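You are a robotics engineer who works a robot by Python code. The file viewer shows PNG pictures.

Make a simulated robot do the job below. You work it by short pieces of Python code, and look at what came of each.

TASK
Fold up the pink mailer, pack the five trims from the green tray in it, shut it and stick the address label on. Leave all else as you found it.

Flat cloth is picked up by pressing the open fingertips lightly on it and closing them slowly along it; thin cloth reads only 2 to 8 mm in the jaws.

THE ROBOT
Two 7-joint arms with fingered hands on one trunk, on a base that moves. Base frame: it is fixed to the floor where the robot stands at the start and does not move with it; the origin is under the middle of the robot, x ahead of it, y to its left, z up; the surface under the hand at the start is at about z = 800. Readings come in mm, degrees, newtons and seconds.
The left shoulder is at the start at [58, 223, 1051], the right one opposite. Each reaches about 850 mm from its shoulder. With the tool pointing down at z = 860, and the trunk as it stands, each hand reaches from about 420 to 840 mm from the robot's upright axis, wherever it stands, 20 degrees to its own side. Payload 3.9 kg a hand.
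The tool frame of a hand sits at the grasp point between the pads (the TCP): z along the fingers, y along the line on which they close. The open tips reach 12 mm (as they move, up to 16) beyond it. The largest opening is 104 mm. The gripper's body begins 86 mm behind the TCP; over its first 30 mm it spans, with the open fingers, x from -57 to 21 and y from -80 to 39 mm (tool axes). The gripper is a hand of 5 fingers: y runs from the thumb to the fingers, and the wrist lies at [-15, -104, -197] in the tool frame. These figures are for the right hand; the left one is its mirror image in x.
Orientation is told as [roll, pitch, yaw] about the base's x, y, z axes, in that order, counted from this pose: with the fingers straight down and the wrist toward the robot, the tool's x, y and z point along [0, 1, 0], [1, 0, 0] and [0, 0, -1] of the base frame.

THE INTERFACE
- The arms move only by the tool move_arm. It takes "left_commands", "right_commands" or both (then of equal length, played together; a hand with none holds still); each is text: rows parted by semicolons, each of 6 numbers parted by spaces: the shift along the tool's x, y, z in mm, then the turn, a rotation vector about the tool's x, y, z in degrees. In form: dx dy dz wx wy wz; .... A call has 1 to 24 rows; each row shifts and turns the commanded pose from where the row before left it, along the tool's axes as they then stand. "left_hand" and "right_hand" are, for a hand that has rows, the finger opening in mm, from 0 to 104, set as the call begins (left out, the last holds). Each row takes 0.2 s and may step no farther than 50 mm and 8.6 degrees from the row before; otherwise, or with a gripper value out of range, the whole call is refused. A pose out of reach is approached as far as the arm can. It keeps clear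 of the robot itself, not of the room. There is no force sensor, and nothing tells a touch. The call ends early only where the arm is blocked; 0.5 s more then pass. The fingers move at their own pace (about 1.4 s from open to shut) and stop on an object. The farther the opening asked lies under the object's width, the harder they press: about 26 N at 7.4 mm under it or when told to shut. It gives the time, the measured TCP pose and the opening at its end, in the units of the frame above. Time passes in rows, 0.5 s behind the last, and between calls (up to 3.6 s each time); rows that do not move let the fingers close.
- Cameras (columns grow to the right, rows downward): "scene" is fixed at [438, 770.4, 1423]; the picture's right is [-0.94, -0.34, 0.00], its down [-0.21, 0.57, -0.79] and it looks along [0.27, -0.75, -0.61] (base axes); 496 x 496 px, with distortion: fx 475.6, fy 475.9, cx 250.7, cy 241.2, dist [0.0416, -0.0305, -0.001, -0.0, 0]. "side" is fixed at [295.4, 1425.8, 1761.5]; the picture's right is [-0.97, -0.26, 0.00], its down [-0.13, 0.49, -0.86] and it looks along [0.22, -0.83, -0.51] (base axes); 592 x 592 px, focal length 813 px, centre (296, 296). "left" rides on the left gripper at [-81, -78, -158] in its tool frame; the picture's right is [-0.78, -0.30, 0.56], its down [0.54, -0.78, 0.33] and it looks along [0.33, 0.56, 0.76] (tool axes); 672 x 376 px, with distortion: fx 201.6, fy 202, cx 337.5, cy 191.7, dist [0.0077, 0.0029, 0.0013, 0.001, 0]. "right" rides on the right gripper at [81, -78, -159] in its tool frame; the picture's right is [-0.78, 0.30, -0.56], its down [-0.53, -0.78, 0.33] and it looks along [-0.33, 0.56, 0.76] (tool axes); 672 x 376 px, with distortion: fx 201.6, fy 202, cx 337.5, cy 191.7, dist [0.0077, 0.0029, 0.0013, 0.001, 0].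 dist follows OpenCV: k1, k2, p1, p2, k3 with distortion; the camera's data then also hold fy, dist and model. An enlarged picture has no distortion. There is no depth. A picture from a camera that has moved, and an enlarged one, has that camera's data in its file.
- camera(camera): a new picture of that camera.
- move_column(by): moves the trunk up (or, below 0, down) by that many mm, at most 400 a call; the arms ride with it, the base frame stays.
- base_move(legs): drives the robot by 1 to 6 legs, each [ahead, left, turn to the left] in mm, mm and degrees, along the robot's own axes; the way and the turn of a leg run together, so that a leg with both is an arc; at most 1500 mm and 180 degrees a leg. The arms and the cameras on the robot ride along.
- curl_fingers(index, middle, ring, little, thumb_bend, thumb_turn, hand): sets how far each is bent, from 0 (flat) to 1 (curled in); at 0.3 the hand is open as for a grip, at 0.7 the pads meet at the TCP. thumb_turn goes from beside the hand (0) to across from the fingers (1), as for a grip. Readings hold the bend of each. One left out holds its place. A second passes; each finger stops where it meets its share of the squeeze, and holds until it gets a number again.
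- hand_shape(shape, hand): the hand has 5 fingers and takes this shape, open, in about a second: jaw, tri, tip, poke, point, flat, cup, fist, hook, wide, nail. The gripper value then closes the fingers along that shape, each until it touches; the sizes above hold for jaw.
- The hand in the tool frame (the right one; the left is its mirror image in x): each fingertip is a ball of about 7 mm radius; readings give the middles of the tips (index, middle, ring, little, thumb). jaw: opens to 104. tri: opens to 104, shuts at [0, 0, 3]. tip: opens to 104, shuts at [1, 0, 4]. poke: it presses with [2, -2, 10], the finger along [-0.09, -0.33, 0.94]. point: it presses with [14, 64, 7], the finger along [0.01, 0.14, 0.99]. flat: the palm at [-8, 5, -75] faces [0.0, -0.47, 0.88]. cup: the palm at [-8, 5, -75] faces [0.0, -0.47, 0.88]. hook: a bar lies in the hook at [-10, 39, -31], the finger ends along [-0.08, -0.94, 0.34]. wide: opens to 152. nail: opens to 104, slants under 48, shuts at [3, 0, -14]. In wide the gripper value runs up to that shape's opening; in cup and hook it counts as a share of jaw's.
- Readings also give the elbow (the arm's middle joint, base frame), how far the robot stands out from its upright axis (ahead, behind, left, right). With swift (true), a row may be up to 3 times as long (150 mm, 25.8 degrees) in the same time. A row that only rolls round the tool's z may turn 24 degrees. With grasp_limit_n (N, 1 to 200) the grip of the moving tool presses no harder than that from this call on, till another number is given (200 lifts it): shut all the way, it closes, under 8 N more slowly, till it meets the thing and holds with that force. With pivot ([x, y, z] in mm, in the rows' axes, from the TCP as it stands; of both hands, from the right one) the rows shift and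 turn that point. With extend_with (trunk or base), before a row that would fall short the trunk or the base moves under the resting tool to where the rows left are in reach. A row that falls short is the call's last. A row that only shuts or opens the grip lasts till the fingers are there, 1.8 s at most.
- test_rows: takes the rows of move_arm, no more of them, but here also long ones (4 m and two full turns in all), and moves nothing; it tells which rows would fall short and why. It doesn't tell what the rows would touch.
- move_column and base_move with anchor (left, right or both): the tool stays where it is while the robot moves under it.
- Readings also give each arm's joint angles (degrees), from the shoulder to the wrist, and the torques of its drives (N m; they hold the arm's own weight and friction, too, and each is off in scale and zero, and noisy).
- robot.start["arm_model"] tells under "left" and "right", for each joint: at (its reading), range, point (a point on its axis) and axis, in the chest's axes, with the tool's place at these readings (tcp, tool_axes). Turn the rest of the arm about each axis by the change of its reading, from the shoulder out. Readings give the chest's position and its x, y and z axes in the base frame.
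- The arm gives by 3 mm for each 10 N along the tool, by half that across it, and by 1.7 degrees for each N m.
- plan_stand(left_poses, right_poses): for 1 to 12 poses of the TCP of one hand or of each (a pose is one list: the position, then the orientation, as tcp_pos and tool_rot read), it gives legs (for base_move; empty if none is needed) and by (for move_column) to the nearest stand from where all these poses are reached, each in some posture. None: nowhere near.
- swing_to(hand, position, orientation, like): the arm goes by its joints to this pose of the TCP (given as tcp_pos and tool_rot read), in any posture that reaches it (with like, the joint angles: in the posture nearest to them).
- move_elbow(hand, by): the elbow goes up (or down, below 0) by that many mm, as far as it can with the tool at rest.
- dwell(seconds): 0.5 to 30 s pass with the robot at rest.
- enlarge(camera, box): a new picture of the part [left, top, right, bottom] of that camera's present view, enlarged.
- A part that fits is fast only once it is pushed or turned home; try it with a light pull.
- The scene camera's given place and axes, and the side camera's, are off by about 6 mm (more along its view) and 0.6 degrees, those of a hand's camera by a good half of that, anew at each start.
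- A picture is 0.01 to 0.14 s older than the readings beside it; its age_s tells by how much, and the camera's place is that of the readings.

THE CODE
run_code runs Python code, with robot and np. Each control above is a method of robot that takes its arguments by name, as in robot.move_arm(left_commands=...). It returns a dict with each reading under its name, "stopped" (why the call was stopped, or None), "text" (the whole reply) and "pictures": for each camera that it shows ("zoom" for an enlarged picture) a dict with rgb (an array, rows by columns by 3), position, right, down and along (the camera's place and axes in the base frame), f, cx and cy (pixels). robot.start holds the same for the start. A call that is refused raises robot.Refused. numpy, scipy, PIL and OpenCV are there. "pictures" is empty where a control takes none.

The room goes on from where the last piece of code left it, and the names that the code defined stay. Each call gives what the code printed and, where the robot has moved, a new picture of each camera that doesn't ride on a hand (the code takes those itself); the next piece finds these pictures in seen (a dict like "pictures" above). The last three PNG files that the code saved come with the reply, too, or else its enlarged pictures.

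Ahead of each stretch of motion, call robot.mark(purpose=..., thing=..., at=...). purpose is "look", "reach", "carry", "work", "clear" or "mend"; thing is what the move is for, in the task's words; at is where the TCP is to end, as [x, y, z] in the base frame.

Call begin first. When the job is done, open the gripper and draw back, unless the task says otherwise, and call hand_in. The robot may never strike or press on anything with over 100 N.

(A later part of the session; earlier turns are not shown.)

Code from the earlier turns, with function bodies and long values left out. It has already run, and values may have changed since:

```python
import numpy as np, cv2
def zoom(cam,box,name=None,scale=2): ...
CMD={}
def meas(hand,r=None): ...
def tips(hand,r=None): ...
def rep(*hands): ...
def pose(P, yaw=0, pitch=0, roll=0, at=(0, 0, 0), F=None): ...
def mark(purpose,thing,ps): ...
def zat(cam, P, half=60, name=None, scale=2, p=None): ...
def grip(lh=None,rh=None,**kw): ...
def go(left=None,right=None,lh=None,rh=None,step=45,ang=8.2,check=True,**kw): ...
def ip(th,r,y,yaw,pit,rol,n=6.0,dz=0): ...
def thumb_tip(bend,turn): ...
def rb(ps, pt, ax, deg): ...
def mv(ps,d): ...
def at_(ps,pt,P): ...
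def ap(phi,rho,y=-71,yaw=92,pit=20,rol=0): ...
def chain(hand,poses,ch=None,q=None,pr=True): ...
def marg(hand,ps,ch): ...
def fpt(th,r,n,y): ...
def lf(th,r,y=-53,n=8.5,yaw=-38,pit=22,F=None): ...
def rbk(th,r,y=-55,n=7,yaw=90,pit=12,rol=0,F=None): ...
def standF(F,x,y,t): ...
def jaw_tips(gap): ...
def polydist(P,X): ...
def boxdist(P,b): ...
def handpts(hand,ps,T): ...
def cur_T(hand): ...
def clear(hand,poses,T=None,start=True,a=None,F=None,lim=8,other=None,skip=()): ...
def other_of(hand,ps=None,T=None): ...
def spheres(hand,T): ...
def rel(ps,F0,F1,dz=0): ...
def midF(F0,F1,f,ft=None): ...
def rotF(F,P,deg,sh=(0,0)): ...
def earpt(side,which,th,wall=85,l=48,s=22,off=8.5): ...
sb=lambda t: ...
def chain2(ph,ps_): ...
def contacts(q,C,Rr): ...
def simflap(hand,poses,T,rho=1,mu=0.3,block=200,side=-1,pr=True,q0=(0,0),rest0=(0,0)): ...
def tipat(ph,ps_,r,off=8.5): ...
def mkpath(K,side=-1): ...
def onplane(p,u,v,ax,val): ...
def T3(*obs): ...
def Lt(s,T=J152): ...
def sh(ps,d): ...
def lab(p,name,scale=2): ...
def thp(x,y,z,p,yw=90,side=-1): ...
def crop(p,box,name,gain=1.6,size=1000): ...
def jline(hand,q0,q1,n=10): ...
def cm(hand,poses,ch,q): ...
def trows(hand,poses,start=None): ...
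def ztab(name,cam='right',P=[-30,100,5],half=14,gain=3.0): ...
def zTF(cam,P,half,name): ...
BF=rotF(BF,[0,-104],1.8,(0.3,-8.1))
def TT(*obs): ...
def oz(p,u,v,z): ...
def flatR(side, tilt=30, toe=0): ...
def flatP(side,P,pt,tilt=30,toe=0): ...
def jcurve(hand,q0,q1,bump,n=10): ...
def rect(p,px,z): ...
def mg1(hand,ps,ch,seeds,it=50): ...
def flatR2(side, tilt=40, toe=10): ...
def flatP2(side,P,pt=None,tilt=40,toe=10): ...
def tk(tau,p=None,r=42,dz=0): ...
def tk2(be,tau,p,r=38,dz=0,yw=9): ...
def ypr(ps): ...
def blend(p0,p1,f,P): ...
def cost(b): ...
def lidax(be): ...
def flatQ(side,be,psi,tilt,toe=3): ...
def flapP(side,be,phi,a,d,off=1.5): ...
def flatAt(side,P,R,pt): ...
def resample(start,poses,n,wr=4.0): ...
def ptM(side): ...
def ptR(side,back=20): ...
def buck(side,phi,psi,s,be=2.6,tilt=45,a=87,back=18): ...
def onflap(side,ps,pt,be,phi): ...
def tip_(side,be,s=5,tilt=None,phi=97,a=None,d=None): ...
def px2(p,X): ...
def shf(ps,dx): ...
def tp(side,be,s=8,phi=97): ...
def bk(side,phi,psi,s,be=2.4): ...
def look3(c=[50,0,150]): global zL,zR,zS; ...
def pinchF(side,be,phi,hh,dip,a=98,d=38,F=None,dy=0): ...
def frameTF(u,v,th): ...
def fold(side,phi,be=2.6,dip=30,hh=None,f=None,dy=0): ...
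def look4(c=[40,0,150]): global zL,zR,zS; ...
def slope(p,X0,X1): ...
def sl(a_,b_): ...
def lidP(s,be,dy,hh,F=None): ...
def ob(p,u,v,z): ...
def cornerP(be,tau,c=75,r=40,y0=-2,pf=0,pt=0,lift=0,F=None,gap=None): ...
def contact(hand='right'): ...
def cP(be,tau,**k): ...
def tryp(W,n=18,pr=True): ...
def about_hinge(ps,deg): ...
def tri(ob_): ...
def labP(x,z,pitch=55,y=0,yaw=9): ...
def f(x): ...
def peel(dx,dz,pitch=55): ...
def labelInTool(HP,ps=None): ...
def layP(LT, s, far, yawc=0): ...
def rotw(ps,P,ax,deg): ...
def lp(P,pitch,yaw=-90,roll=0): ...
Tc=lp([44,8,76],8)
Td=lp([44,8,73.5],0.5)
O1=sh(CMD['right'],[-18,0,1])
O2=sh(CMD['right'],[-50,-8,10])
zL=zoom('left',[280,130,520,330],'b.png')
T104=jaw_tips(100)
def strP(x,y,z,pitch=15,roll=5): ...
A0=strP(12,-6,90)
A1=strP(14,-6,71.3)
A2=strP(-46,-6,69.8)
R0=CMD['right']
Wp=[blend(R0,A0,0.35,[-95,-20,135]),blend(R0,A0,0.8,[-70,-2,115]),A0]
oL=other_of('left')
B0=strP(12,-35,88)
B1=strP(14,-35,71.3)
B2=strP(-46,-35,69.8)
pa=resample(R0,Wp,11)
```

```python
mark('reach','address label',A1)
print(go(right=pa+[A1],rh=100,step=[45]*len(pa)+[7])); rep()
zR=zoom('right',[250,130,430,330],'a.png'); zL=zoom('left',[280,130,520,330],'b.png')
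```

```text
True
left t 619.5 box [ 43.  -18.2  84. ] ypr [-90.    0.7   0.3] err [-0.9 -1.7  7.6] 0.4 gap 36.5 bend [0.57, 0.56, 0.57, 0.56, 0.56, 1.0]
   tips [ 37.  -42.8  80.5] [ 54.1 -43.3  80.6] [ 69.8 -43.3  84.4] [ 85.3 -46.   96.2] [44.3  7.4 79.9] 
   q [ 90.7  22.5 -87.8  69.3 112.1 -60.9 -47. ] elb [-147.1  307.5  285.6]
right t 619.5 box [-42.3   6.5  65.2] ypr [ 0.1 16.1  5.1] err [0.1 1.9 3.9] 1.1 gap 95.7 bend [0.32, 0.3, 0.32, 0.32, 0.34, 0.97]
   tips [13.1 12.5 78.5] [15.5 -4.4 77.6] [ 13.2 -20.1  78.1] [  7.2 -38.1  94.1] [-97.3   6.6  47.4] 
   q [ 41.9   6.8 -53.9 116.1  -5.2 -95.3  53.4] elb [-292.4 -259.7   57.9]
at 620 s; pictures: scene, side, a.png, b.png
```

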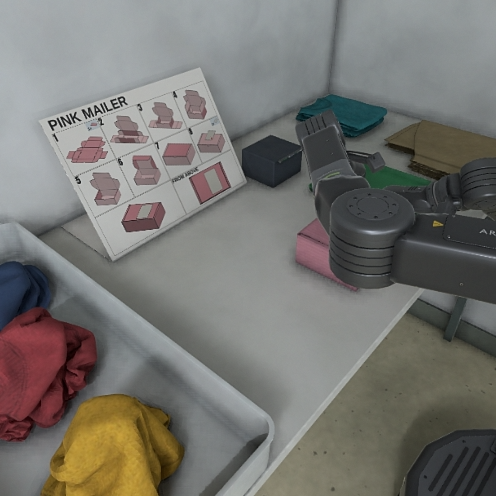

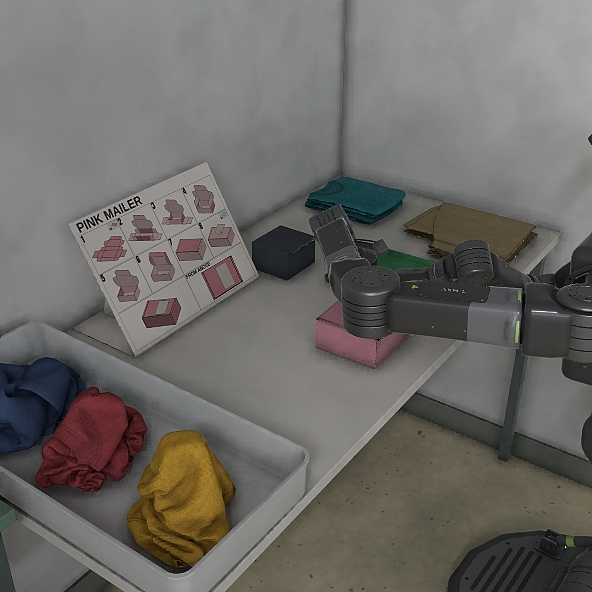

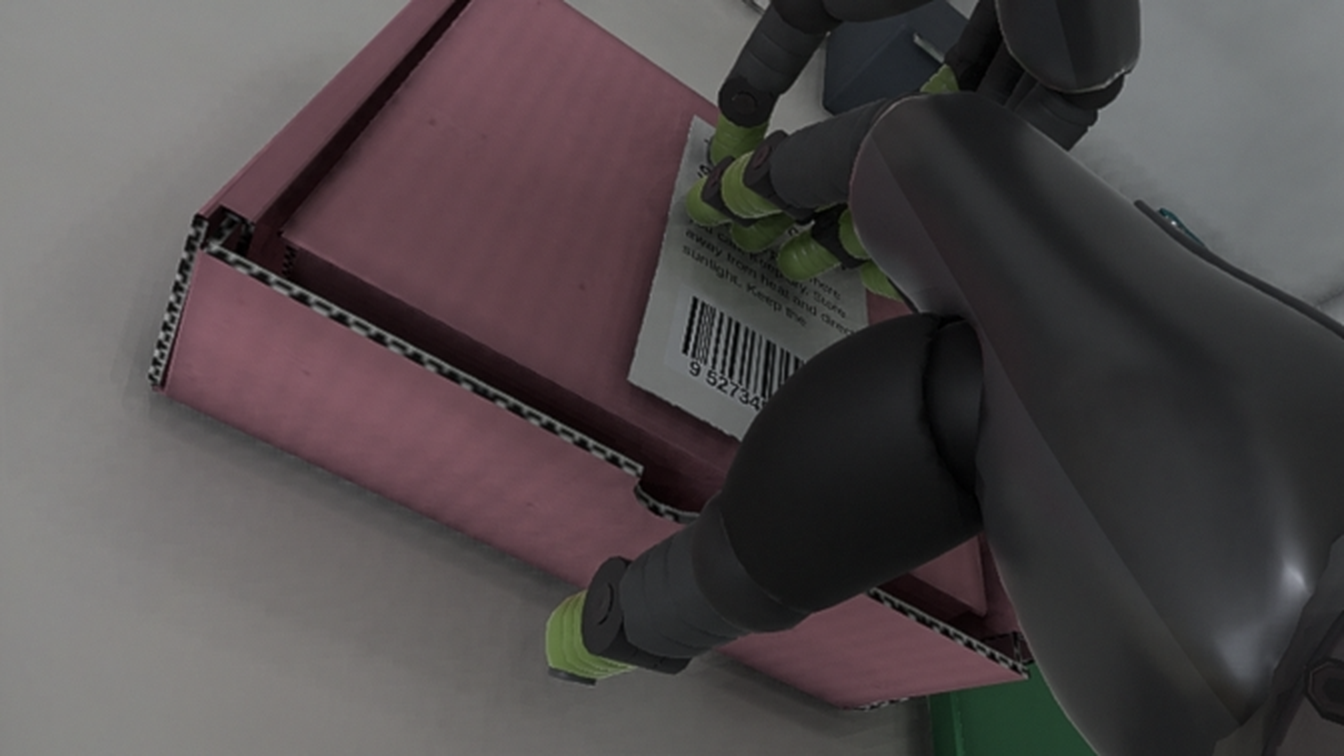

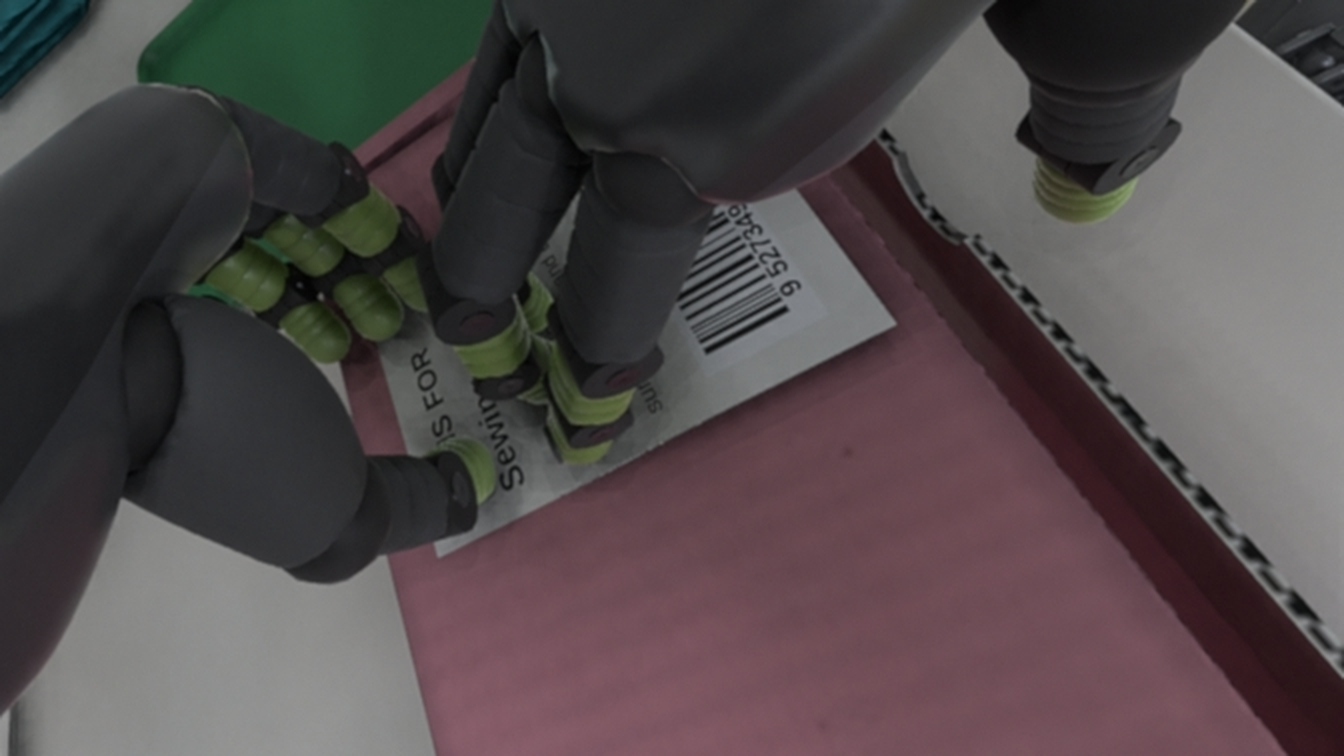

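```python
A2=strP(-48,-7,70.3)
mark('work','address label',A2)
print(go(right=[A2],step=7)); rep()
zR=zoom('right',[250,130,430,330],'a.png'); zL=zoom('left',[280,130,520,330],'b.png')
```

```text
True
left t 621.9 box [ 43.5 -18.3  83.9] ypr [-90.    0.7   0.2] err [-0.4 -1.9  7.5] 0.3 gap 37.0 bend [0.57, 0.57, 0.57, 0.56, 0.55, 1.0]
   tips [ 37.6 -43.   80.4] [ 54.7 -43.5  80.4] [ 70.3 -43.4  84.3] [ 85.9 -46.1  96. ] [43.7  7.6 80.4] 
   q [ 90.7  22.5 -87.8  69.3 112.1 -60.9 -47. ] elb [-147.1  307.5  285.6]
right t 621.9 box [-101.9    4.8   64.4] ypr [ 0.  16.3  5.2] err [2.5 1.2 4.1] 1.3 gap 94.9 bend [0.32, 0.32, 0.32, 0.32, 0.34, 0.97]
   tips [-47.3  11.2  76.5] [-46.4  -6.   75.4] [-45.2 -22.5  78.2] [-52.6 -39.9  93.4] [-156.8    5.1   46.4] 
   q [  37.5    7.9  -59.   126.4  -10.6 -102.5   55.6] elb [-312.9 -264.5   40.6]
at 622 s; pictures: scene, side, a.png, b.png
```

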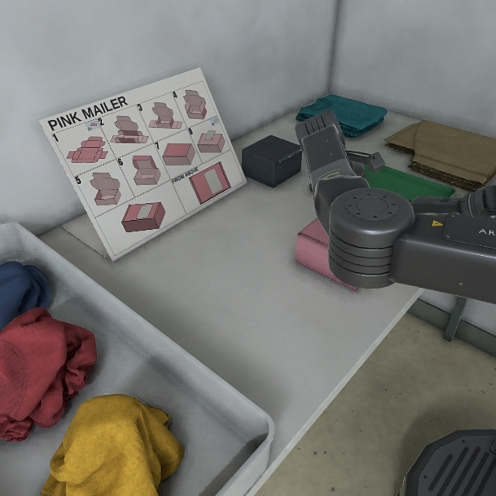

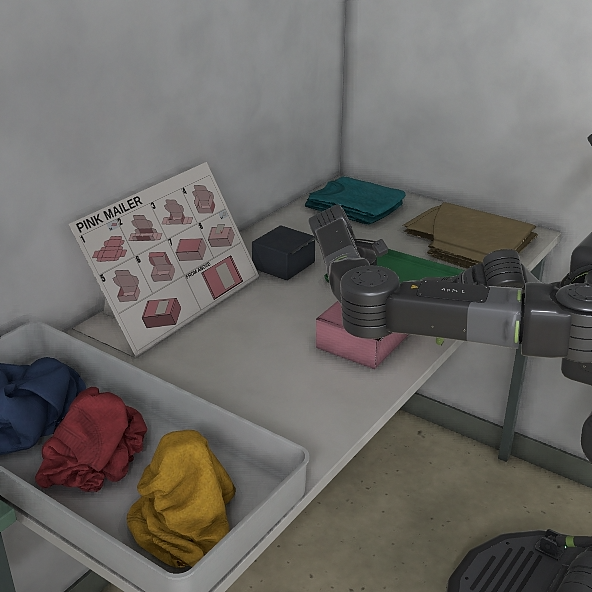

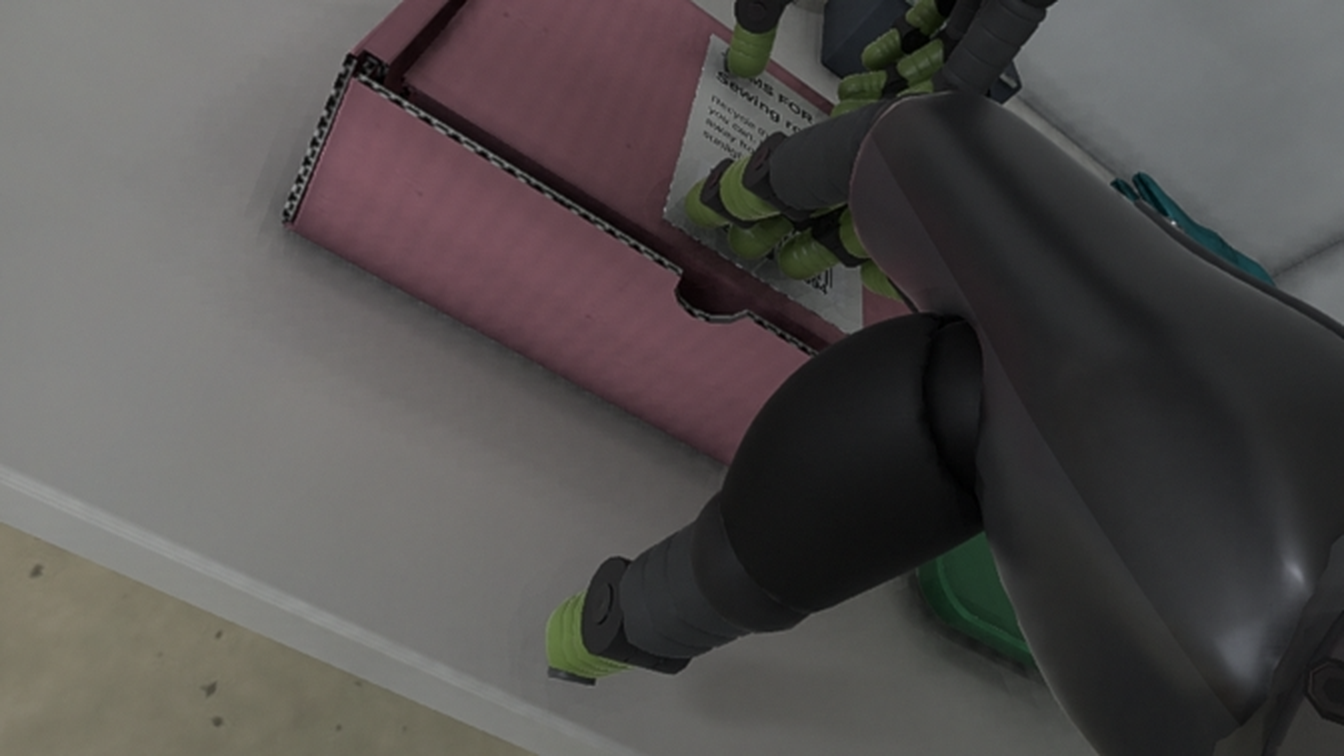

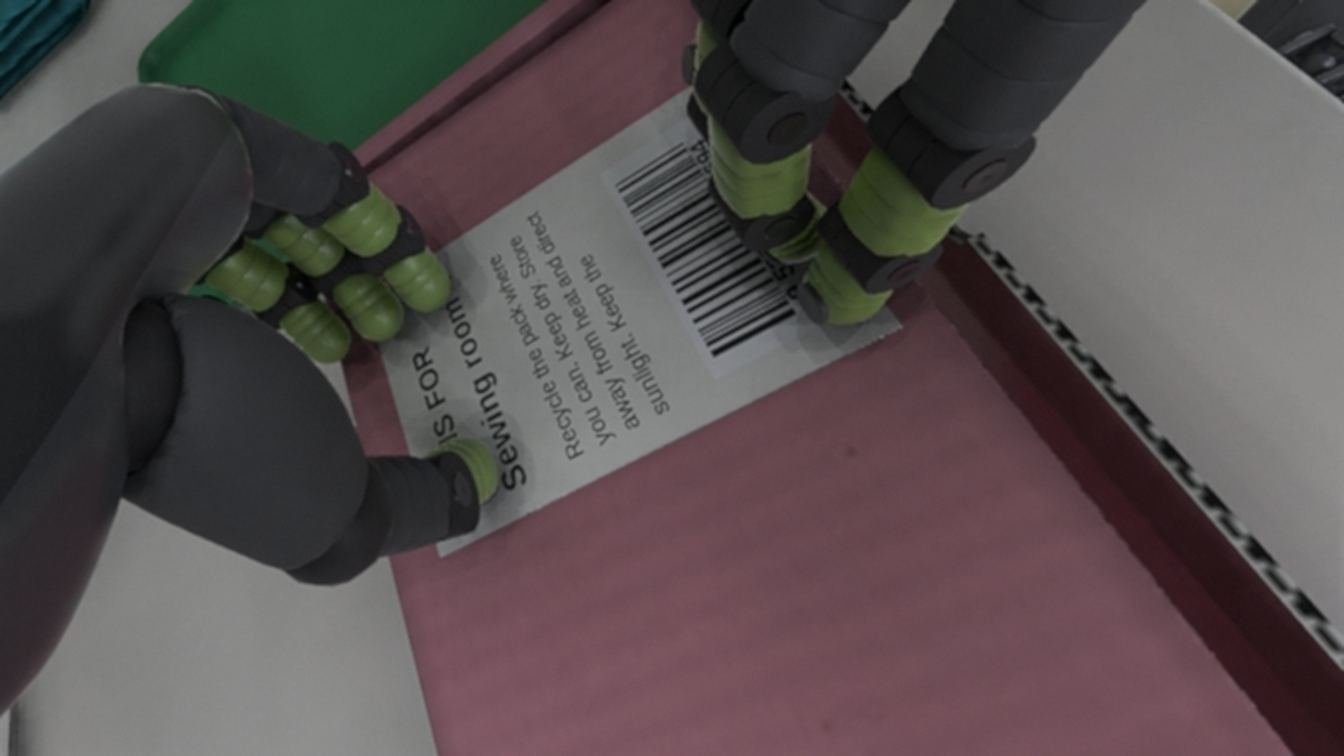

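```python
import inspect
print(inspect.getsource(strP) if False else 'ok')
rep()
zoom('right',[250,130,430,330],'a.png'); zoom('left',[280,130,520,330],'b.png'); zat('side',[15,-20,80],120,'c.png')
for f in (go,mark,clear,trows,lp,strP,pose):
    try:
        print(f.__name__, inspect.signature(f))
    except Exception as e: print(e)
```

```text
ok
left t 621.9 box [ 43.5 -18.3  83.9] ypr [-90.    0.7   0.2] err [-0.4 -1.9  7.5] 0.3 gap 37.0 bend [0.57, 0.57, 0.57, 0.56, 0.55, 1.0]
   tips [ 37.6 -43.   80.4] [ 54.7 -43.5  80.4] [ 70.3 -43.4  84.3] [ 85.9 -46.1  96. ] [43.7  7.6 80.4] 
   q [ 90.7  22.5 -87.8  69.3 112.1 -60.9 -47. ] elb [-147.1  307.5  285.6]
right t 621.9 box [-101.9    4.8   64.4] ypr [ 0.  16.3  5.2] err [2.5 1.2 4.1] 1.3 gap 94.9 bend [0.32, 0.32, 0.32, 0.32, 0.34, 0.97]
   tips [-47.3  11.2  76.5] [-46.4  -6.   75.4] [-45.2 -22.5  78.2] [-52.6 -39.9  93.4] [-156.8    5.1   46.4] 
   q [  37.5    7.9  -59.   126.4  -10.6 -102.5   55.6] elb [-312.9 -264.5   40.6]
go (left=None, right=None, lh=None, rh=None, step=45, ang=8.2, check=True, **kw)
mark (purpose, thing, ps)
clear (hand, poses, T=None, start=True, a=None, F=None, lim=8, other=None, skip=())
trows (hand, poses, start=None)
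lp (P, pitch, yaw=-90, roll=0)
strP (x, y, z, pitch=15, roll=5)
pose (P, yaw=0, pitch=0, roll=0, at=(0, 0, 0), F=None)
at 622 s; pictures: a.png, b.png, c.png
```

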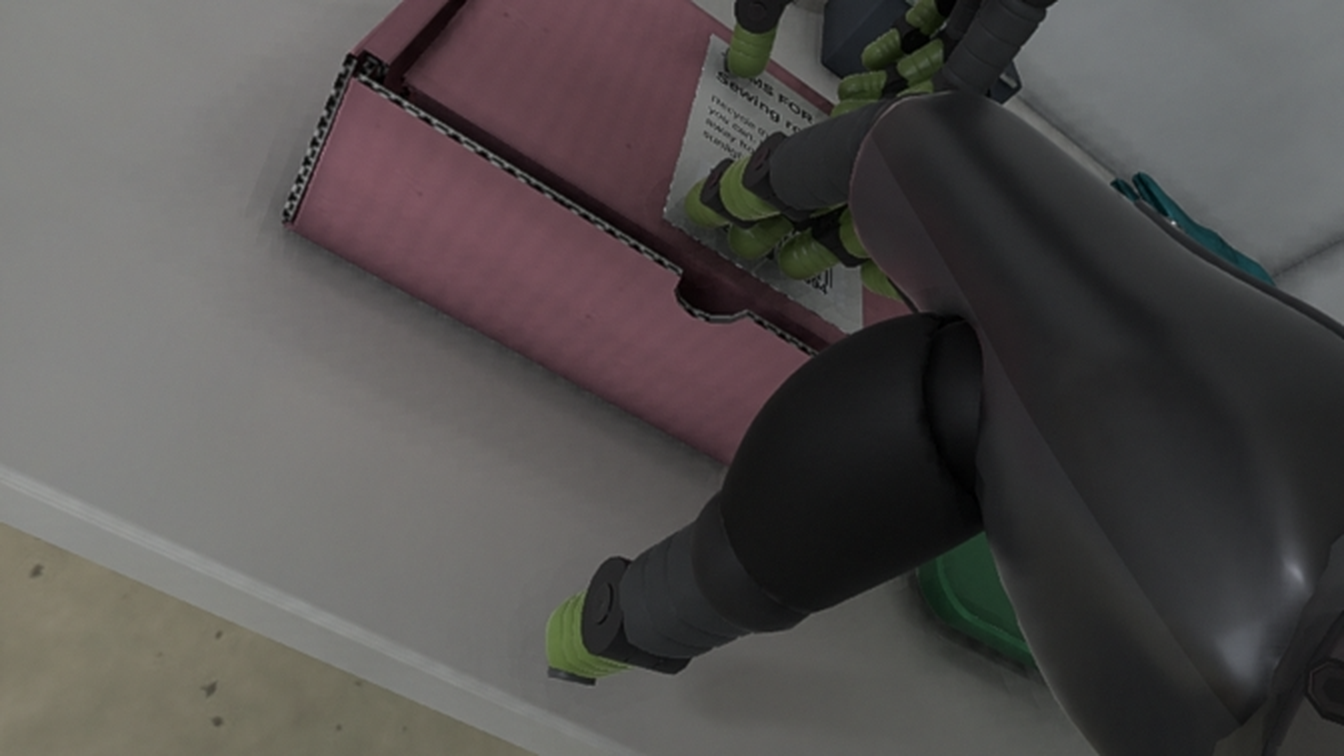

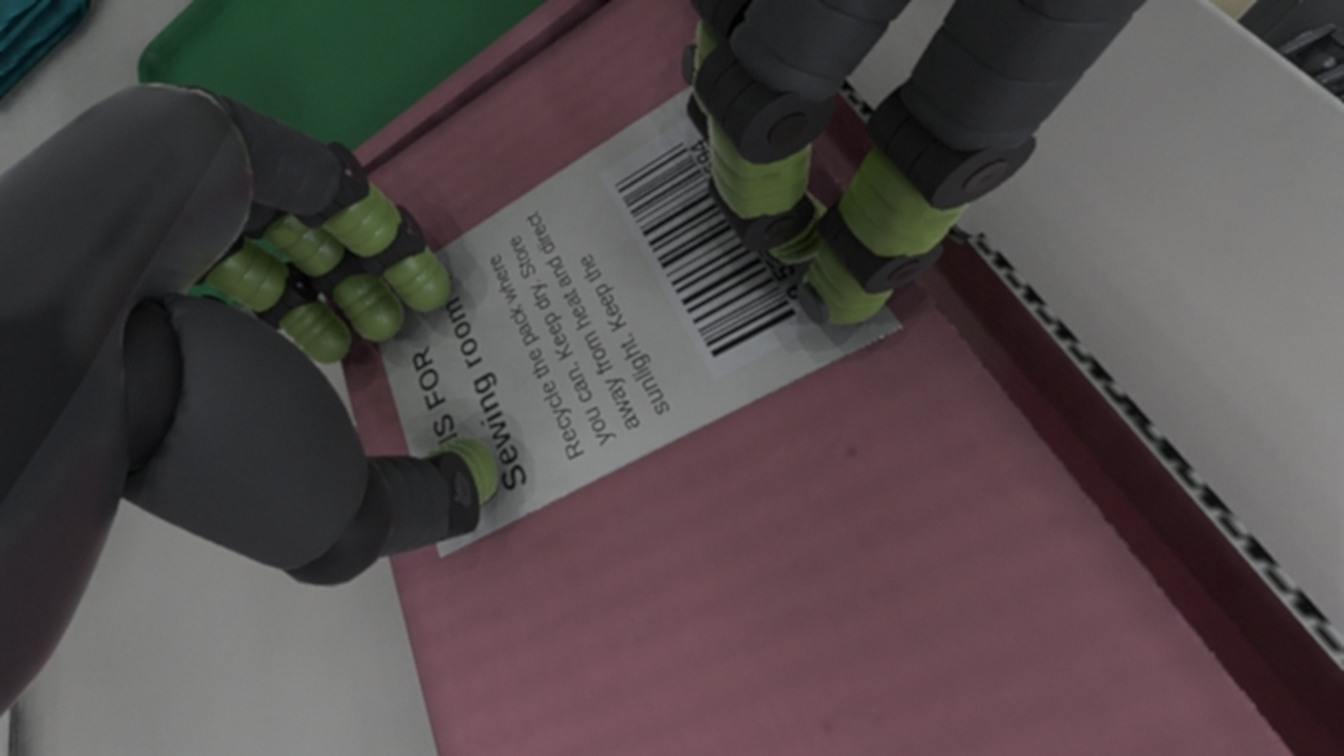

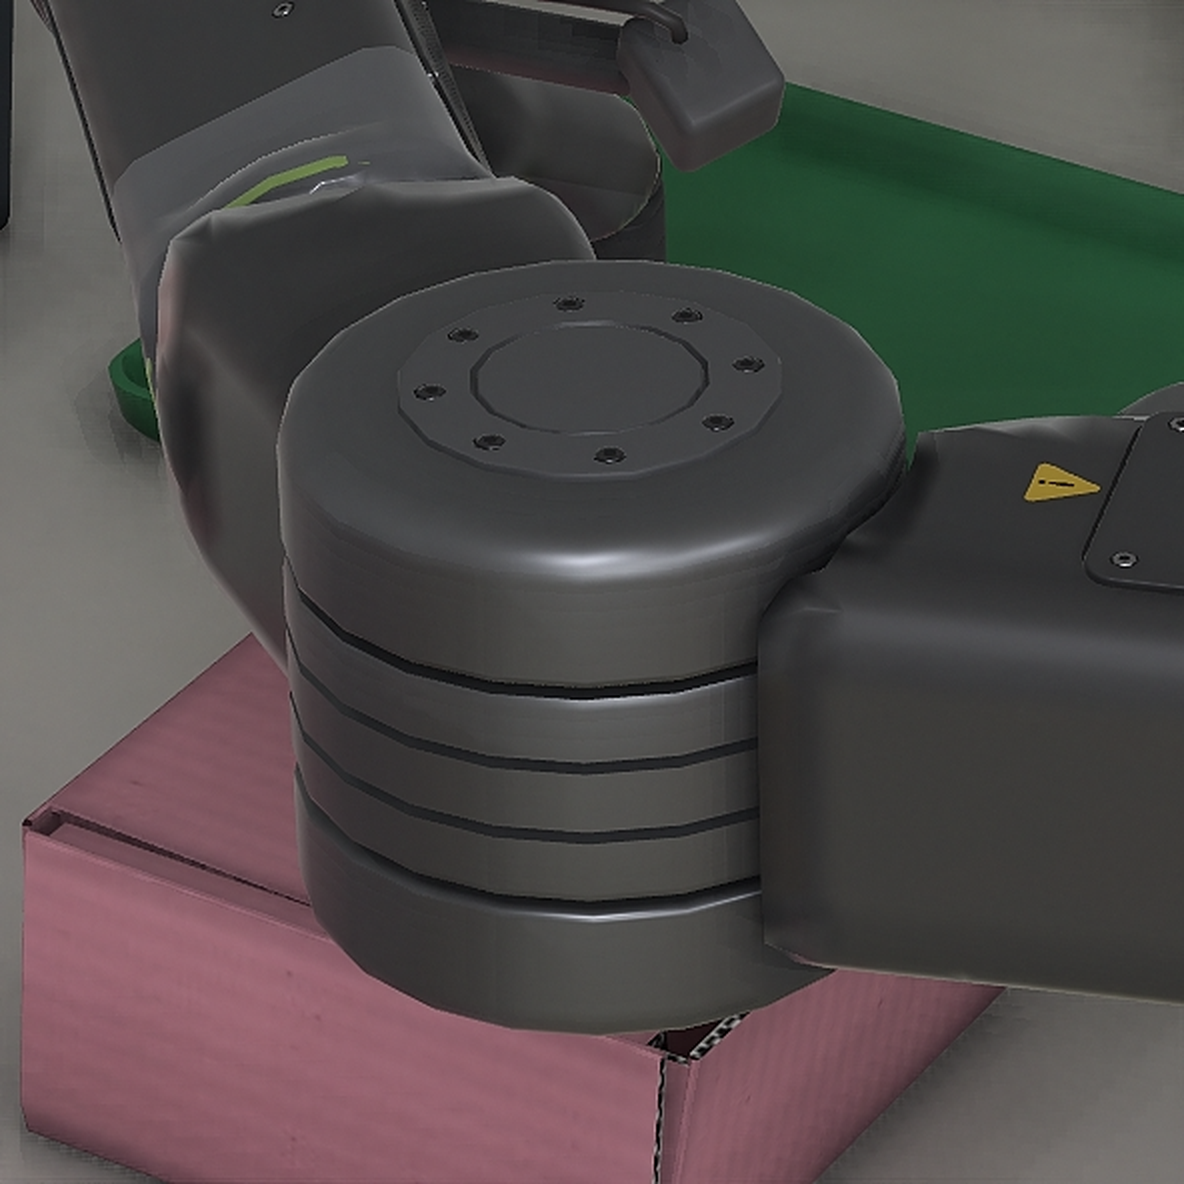

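```python
up=strP(-44,-12,86); B0=strP(12,-35,88); B1=strP(14,-35,71.3); B2=strP(-48,-36,70.3)
print(trows('right',[up,B0,B1,B2]))
mark('work','address label',B2)
go(right=[up,B0],step=30)
go(right=[B1],step=9)
rep()
zoom('left',[280,130,520,330],'b.png')
```

```text
every row is in reach
right fingertips at the last pose, as now bent (base frame): [[449.0, -46.0, 869.0], [444.0, -63.0, 868.0], [439.0, -78.0, 871.0], [428.0, -93.0, 886.0], [342.0, -16.0, 841.0]]
{'stopped': None, 'text': 'every row is in reach\nright fingertips at the last pose, as now bent (base frame): [[449.0, -46.0, 869.0], [444.0, -63.0, 868.0], [439.0, -78.0, 871.0], [428.0, -93.0, 886.0], [342.0, -16.0, 841.0]]', 'every row is in reach': '', 'right fingertips at the last pose, as now bent (base frame)': [[449.0, -46.0, 869.0], [444.0, -63.0, 868.0], [439.0, -78.0, 871.0], [428.0, -93.0, 886.0], [342.0, -16.0, 841.0]], 'pictures': {}}
left t 624.2 box [ 43.8 -19.4  83.6] ypr [-89.9   0.9   0.1] err [-0.1 -2.9  7.2] 0.4 gap 32.4 bend [0.57, 0.58, 0.57, 0.56, 0.58, 1.0]
   tips [ 38.3 -43.6  79.9] [ 55.1 -43.4  80.3] [ 70.7 -44.4  84. ] [ 86.2 -47.   95.7] [42.9  0.7 81.4] 
   q [ 90.4  22.6 -87.7  69.3 112.3 -60.6 -47.2] elb [-146.8  310.   286.1]
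right t 624.2 box [-42.7 -24.4  65.5] ypr [-0.1 16.1  5.1] err [-0.3 -0.   4.2] 1.1 gap 95.0 bend [0.32, 0.31, 0.32, 0.32, 0.34, 0.97]
   tips [ 12.  -18.1  77.4] [ 14.4 -35.5  77.2] [ 14.  -51.8  79.1] [  6.7 -69.1  94.4] [-97.7 -24.1  47.7] 
   q [ 40.4  11.1 -51.4 119.5  -3.1 -94.3  52.2] elb [-300.3 -285.2   54.1]
at 624 s; pictures: scene, side, b.png
```

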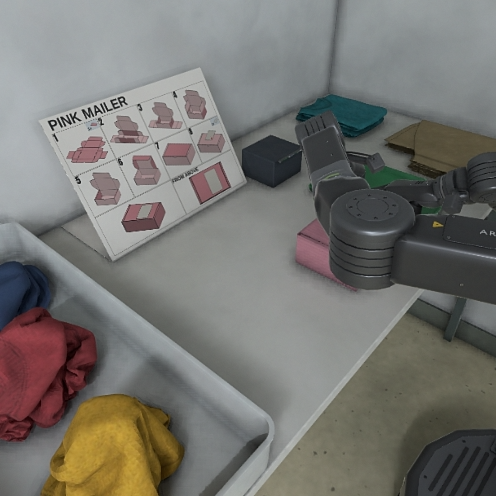

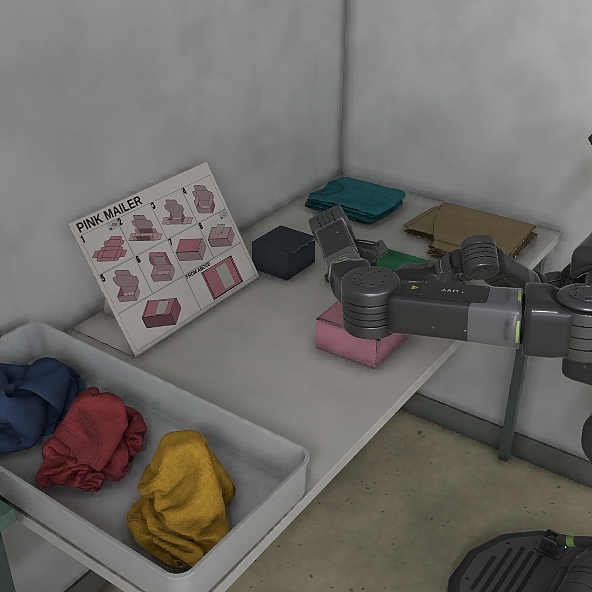

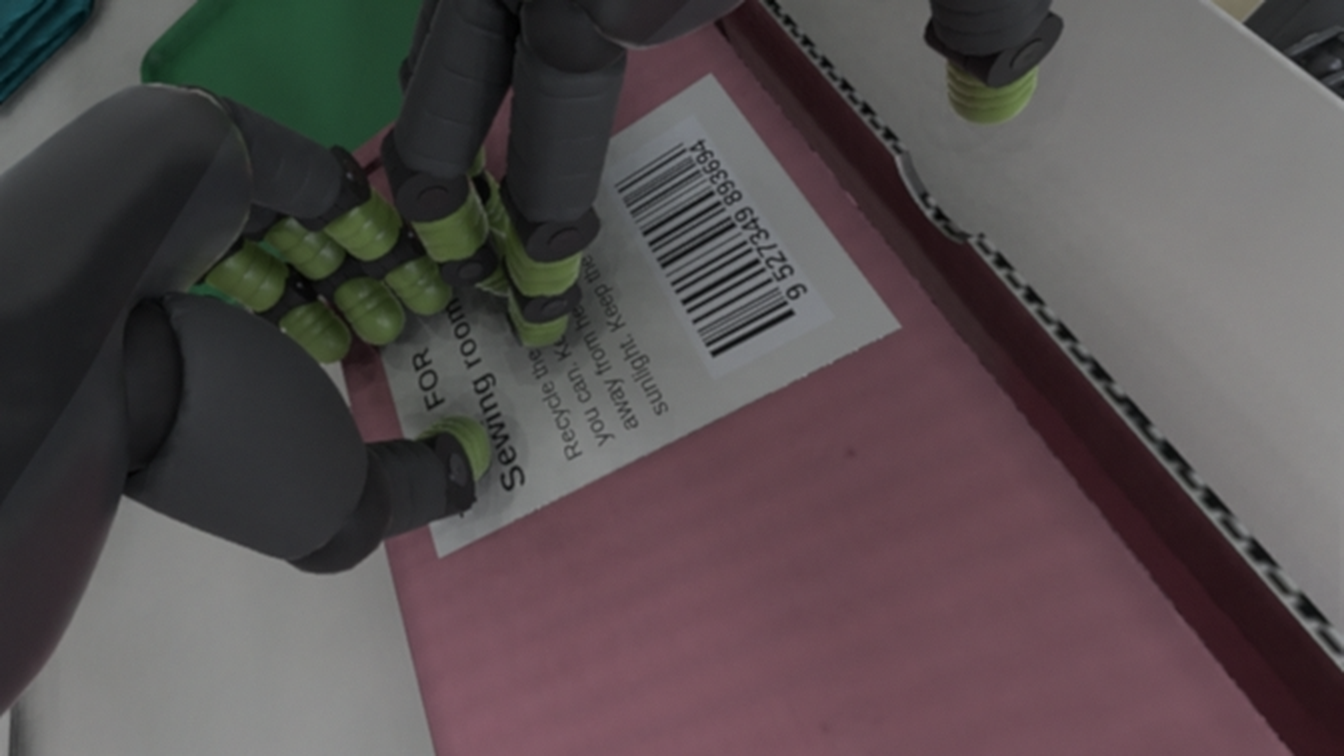

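```python
mark('work','address label',B2)
go(right=[B2],step=7)
rep()
zoom('right',[250,130,430,330],'a.png'); zoom('left',[280,130,520,330],'b.png')
```

```text
left t 626.5 box [ 43.9 -19.5  83.6] ypr [-90.    0.9  -0. ] err [ 0.  -3.   7.2] 0.4 gap 32.4 bend [0.57, 0.58, 0.57, 0.56, 0.58, 1.0]
   tips [ 38.3 -43.6  79.9] [ 55.1 -43.5  80.3] [ 70.7 -44.6  84. ] [ 86.3 -47.2  95.6] [43.   0.6 81.4] 
   q [ 90.5  22.6 -87.6  69.4 112.3 -60.7 -47.2] elb [-146.8  310.   286.1]
right t 626.5 box [-103.   -26.1   63.5] ypr [ 0.  16.3  5.2] err [ 1.3 -0.7  3.2] 1.3 gap 94.8 bend [0.32, 0.32, 0.32, 0.32, 0.34, 0.97]
   tips [-46.9 -20.4  77. ] [-46.6 -36.7  74.8] [-46.3 -53.3  77.3] [-53.7 -70.7  92.5] [-158.   -25.8   45.5] 
   q [  36.    12.7  -55.9  130.3   -8.1 -101.4   54.4] elb [-322.4 -291.3   39. ]
at 627 s; pictures: scene, side, a.png, b.png
```

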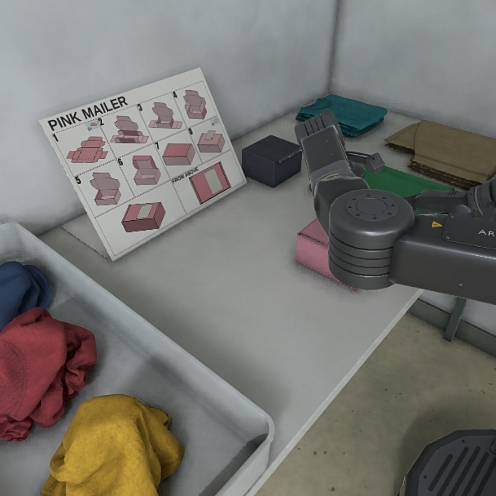

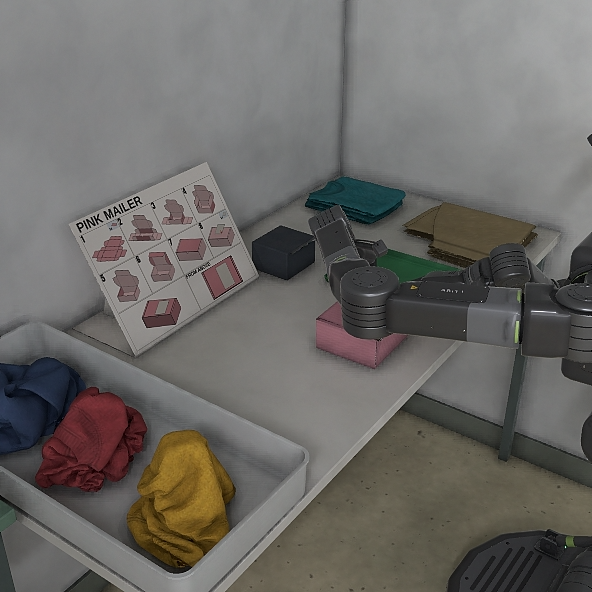

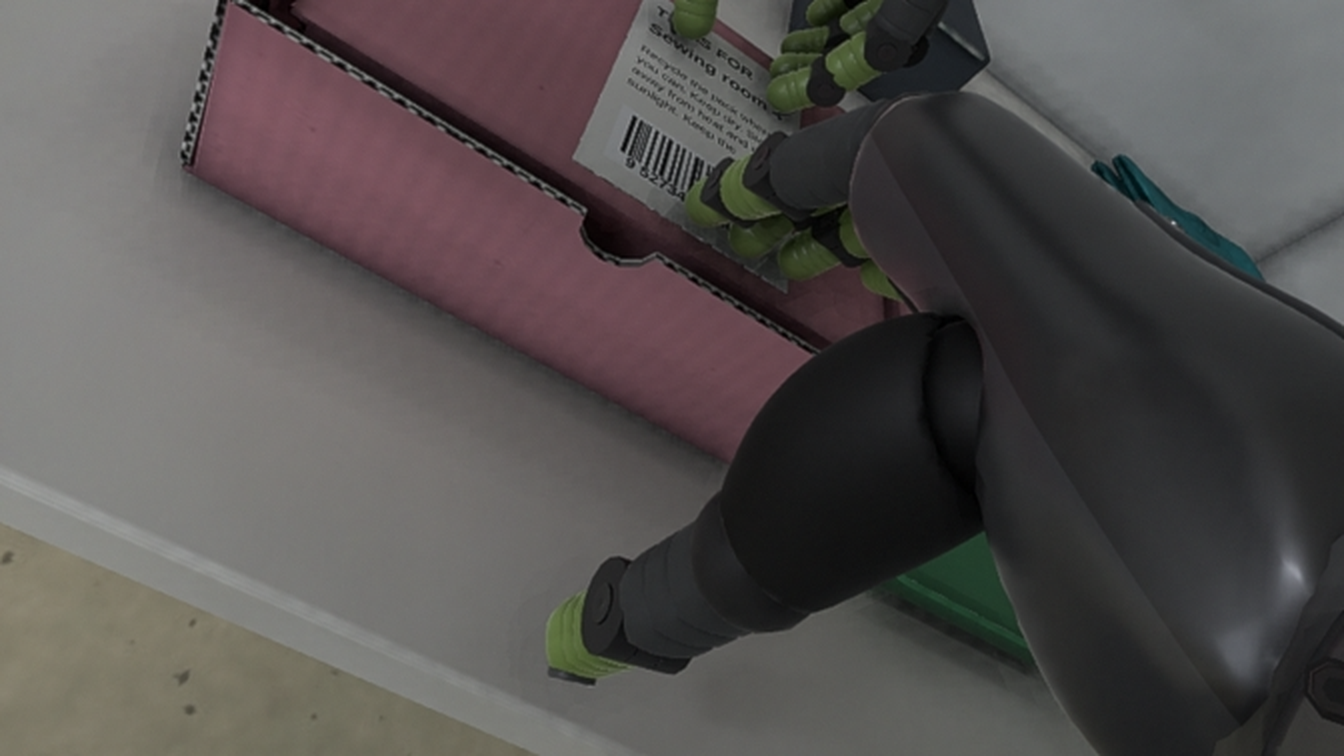

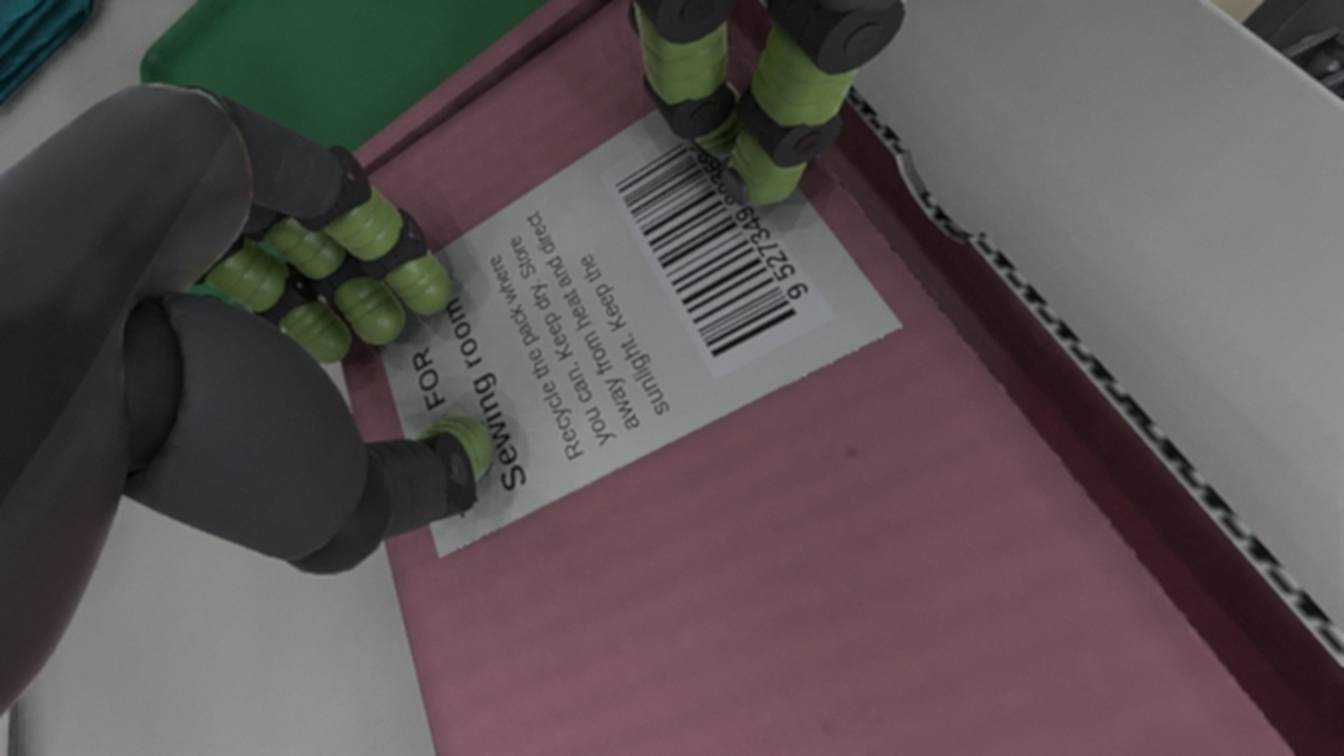

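```python
c=CMD['left']; print(type(c), c)
m=meas('left'); print(m)
print(tips('left'))
```

```text
<class 'tuple'> (array([537. , -74.5, 875.4]), array([[ 0.9, -0.3, -0. ],
       [-0.3, -0.9, -0. ],
       [-0. ,  0. , -1. ]]))
(array([536.1, -77.3, 882.6]), array([[ 0.9, -0.3, -0. ],
       [-0.3, -0.9, -0. ],
       [ 0. ,  0. , -1. ]]))
[[ 522.9  -98.3  878.9]
 [ 538.9 -103.7  879.3]
 [ 553.3 -109.8  883. ]
 [ 567.2 -117.3  894.6]
 [ 541.8  -58.   880.4]]
at 627 s; pictures: none, as the robot has not moved
```

```python
pm,Rm=meas('left'); Tl=(tips('left')-pm)@Rm; print(Tl)
def lfp(x,y,z,pitch=-4,roll=0): return pose([x,y,z],-90,pitch,roll,at=tuple(Tl[1]))
def tipsB(ps): 
    W=ps[0]+Tl@ps[1].T
    return W
print(type(BF), BF)
S=[lfp(55,-44,76.8),lfp(53,10,76.8),lfp(38,10,76.4),lfp(38,-47,76.4),lfp(38,-40,100)]
o=pose([0,0,0])[0]; ex=pose([1,0,0])[0]-o; ey=pose([0,1,0])[0]-o
def toB(W): 
    d=np.atleast_2d(W)-o
    return np.c_[d@ex,d@ey,d[:,2]]
print('now',toB(tipsB(CMD['left'])))
for s in S: print(toB(tipsB(s)).round(1).tolist())
print(trows('left',S)['text'])
print(clear('left',S,other=other_of('left')))
```

```text
[[ -5.6  24.1   4.1]
 [ 11.2  24.    3.7]
 [ 26.8  25.1   0. ]
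 [ 42.4  27.9 -11.6]
 [ -0.9 -20.1   1.9]]
<class 'Fr'> <Fr object at 0x7f23fd5e08f0>
now [[ 38.3 -40.6  72.5]
 [ 55.1 -40.5  72.9]
 [ 70.7 -41.6  76.6]
 [ 86.3 -44.3  88.3]
 [ 43.    3.6  74.3]]
[[38.2, -44.1, 76.4], [55.0, -44.0, 76.8], [70.6, -45.4, 80.4], [86.2, -49.0, 91.8], [42.9, -0.1, 81.7]]
[[36.2, 9.9, 76.4], [53.0, 10.0, 76.8], [68.6, 8.6, 80.4], [84.2, 5.0, 91.8], [40.9, 53.9, 81.7]]
[[21.2, 9.9, 76.0], [38.0, 10.0, 76.4], [53.6, 8.6, 80.0], [69.2, 5.0, 91.4], [25.9, 53.9, 81.3]]
[[21.2, -47.1, 76.0], [38.0, -47.0, 76.4], [53.6, -48.4, 80.0], [69.2, -52.0, 91.4], [25.9, -3.1, 81.3]]
[[21.2, -40.1, 99.6], [38.0, -40.0, 100.0], [53.6, -41.4, 103.6], [69.2, -45.0, 115.0], [25.9, 3.9, 104.9]]
every row is in reach
left fingertips at the last pose, as now bent (base frame): [[507.0, -89.0, 900.0], [523.0, -94.0, 900.0], [538.0, -101.0, 904.0], [551.0, -109.0, 915.0], [526.0, -49.0, 905.0]]
every row is in reach
left fingertips at the last pose, as now bent (base frame): [[507.0, -89.0, 900.0], [523.0, -94.0, 900.0], [538.0, -101.0, 904.0], [551.0, -109.0, 915.0], [526.0, -49.0, 905.0]]
  l 0 [ 44. -20.  82.] {'B': (1, 'ring'), 'lid': (-3, 'index'), 'other': (-84, 'wrist')}
  l 1 [42. 34. 82.] {'B': (3, 'ring'), 'lid': (-1, 'index'), 'other': (-85, 'wrist')}
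  l 2 [27. 34. 82.] {'B': (7, 'ring'), 'lid': (-1, 'index'), 'other': (-54, 'wrist')}
  l 3 [ 27. -23.  82.] {'lid': (-1, 'index'), 'other': (-74, 'wrist')}
  l 4 [ 27. -16. 105.] {'lid': (5, 'index'), 'other': (-63, 'wrist')}
None
at 627 s; pictures: scene, side
```

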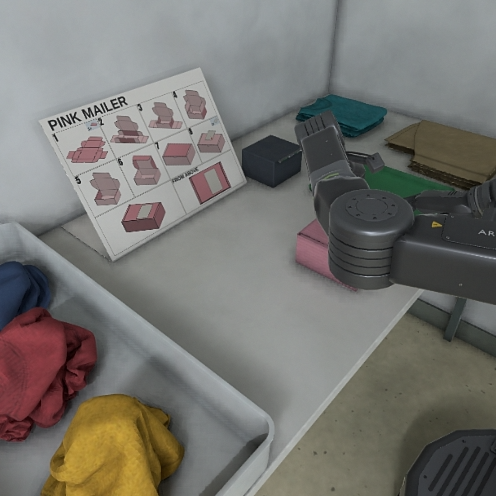

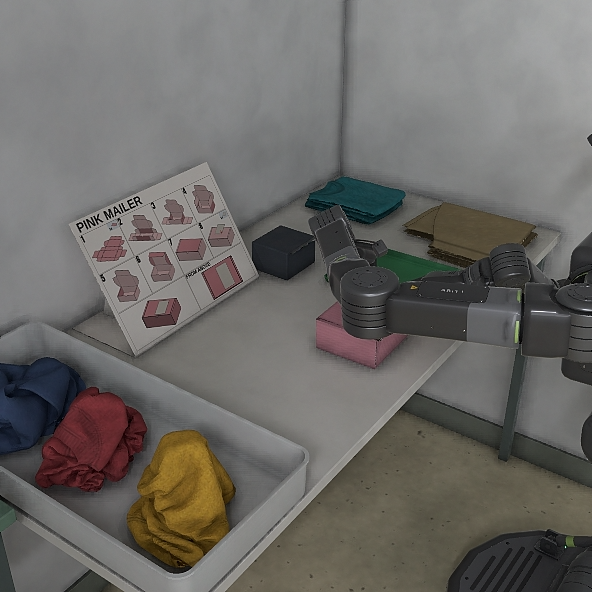

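```python
oo=other_of('right'); print(type(oo), len(oo))
print(clear('left',S,other=other_of('right'),lim=60))
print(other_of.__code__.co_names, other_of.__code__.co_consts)
```

```text
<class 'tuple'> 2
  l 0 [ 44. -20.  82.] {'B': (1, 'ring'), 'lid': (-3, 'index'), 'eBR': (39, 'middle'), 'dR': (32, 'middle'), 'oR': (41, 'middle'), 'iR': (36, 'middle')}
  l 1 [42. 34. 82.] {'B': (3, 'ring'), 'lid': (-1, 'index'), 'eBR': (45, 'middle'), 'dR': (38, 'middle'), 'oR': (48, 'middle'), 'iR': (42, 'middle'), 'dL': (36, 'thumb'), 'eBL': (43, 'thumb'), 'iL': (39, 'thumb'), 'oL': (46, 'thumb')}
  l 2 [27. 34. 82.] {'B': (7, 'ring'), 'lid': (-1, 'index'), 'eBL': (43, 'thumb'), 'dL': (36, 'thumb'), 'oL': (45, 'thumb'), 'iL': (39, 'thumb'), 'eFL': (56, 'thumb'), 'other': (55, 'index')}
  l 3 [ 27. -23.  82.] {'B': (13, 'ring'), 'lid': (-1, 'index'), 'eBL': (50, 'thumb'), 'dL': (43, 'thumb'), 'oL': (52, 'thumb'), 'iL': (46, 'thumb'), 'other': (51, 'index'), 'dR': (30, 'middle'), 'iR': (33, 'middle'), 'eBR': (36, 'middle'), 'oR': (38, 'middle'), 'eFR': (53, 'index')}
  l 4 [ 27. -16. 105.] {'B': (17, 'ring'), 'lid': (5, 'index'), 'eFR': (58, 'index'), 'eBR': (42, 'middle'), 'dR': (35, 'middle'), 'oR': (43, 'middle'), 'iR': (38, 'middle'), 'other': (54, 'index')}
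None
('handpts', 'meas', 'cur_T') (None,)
at 627 s; pictures: none, as the robot has not moved
```

```python
mark('work','address label',S[1])
go(left=[S[0],S[1]],step=7)
rep()
zoom('right',[250,100,430,300],'a.png'); zoom('left',[280,100,560,330],'b.png')
```

```text
left t 628.8 box [41.9 32.1 84.1] ypr [-90.   -3.5  -0.1] err [ 0.1 -1.6  1.9] 0.5 gap 35.8 bend [0.57, 0.57, 0.57, 0.56, 0.56, 1.0]
   tips [35.7  6.6 78.1] [52.4  7.7 78.7] [68.7  7.  82.5] [84.4  3.5 93.9] [42.  57.4 82.3] 
   q [ 92.8  27.9 -89.5  72.9 111.9 -64.4 -47.3] elb [-159.4  336.7  294.9]
right t 628.8 box [-103.   -25.8   63.5] ypr [-0.2 16.3  5.2] err [ 1.4 -0.5  3.2] 1.3 gap 94.8 bend [0.32, 0.32, 0.32, 0.32, 0.34, 0.97]
   tips [-46.8 -20.4  77. ] [-46.6 -36.6  74.8] [-46.4 -53.3  77.3] [-53.8 -70.7  92.5] [-157.9  -25.4   45.5] 
   q [  36.1   12.5  -56.   130.5   -8.3 -101.8   54.4] elb [-321.8 -289.8   38.6]
at 629 s; pictures: scene, side, a.png, b.png
```

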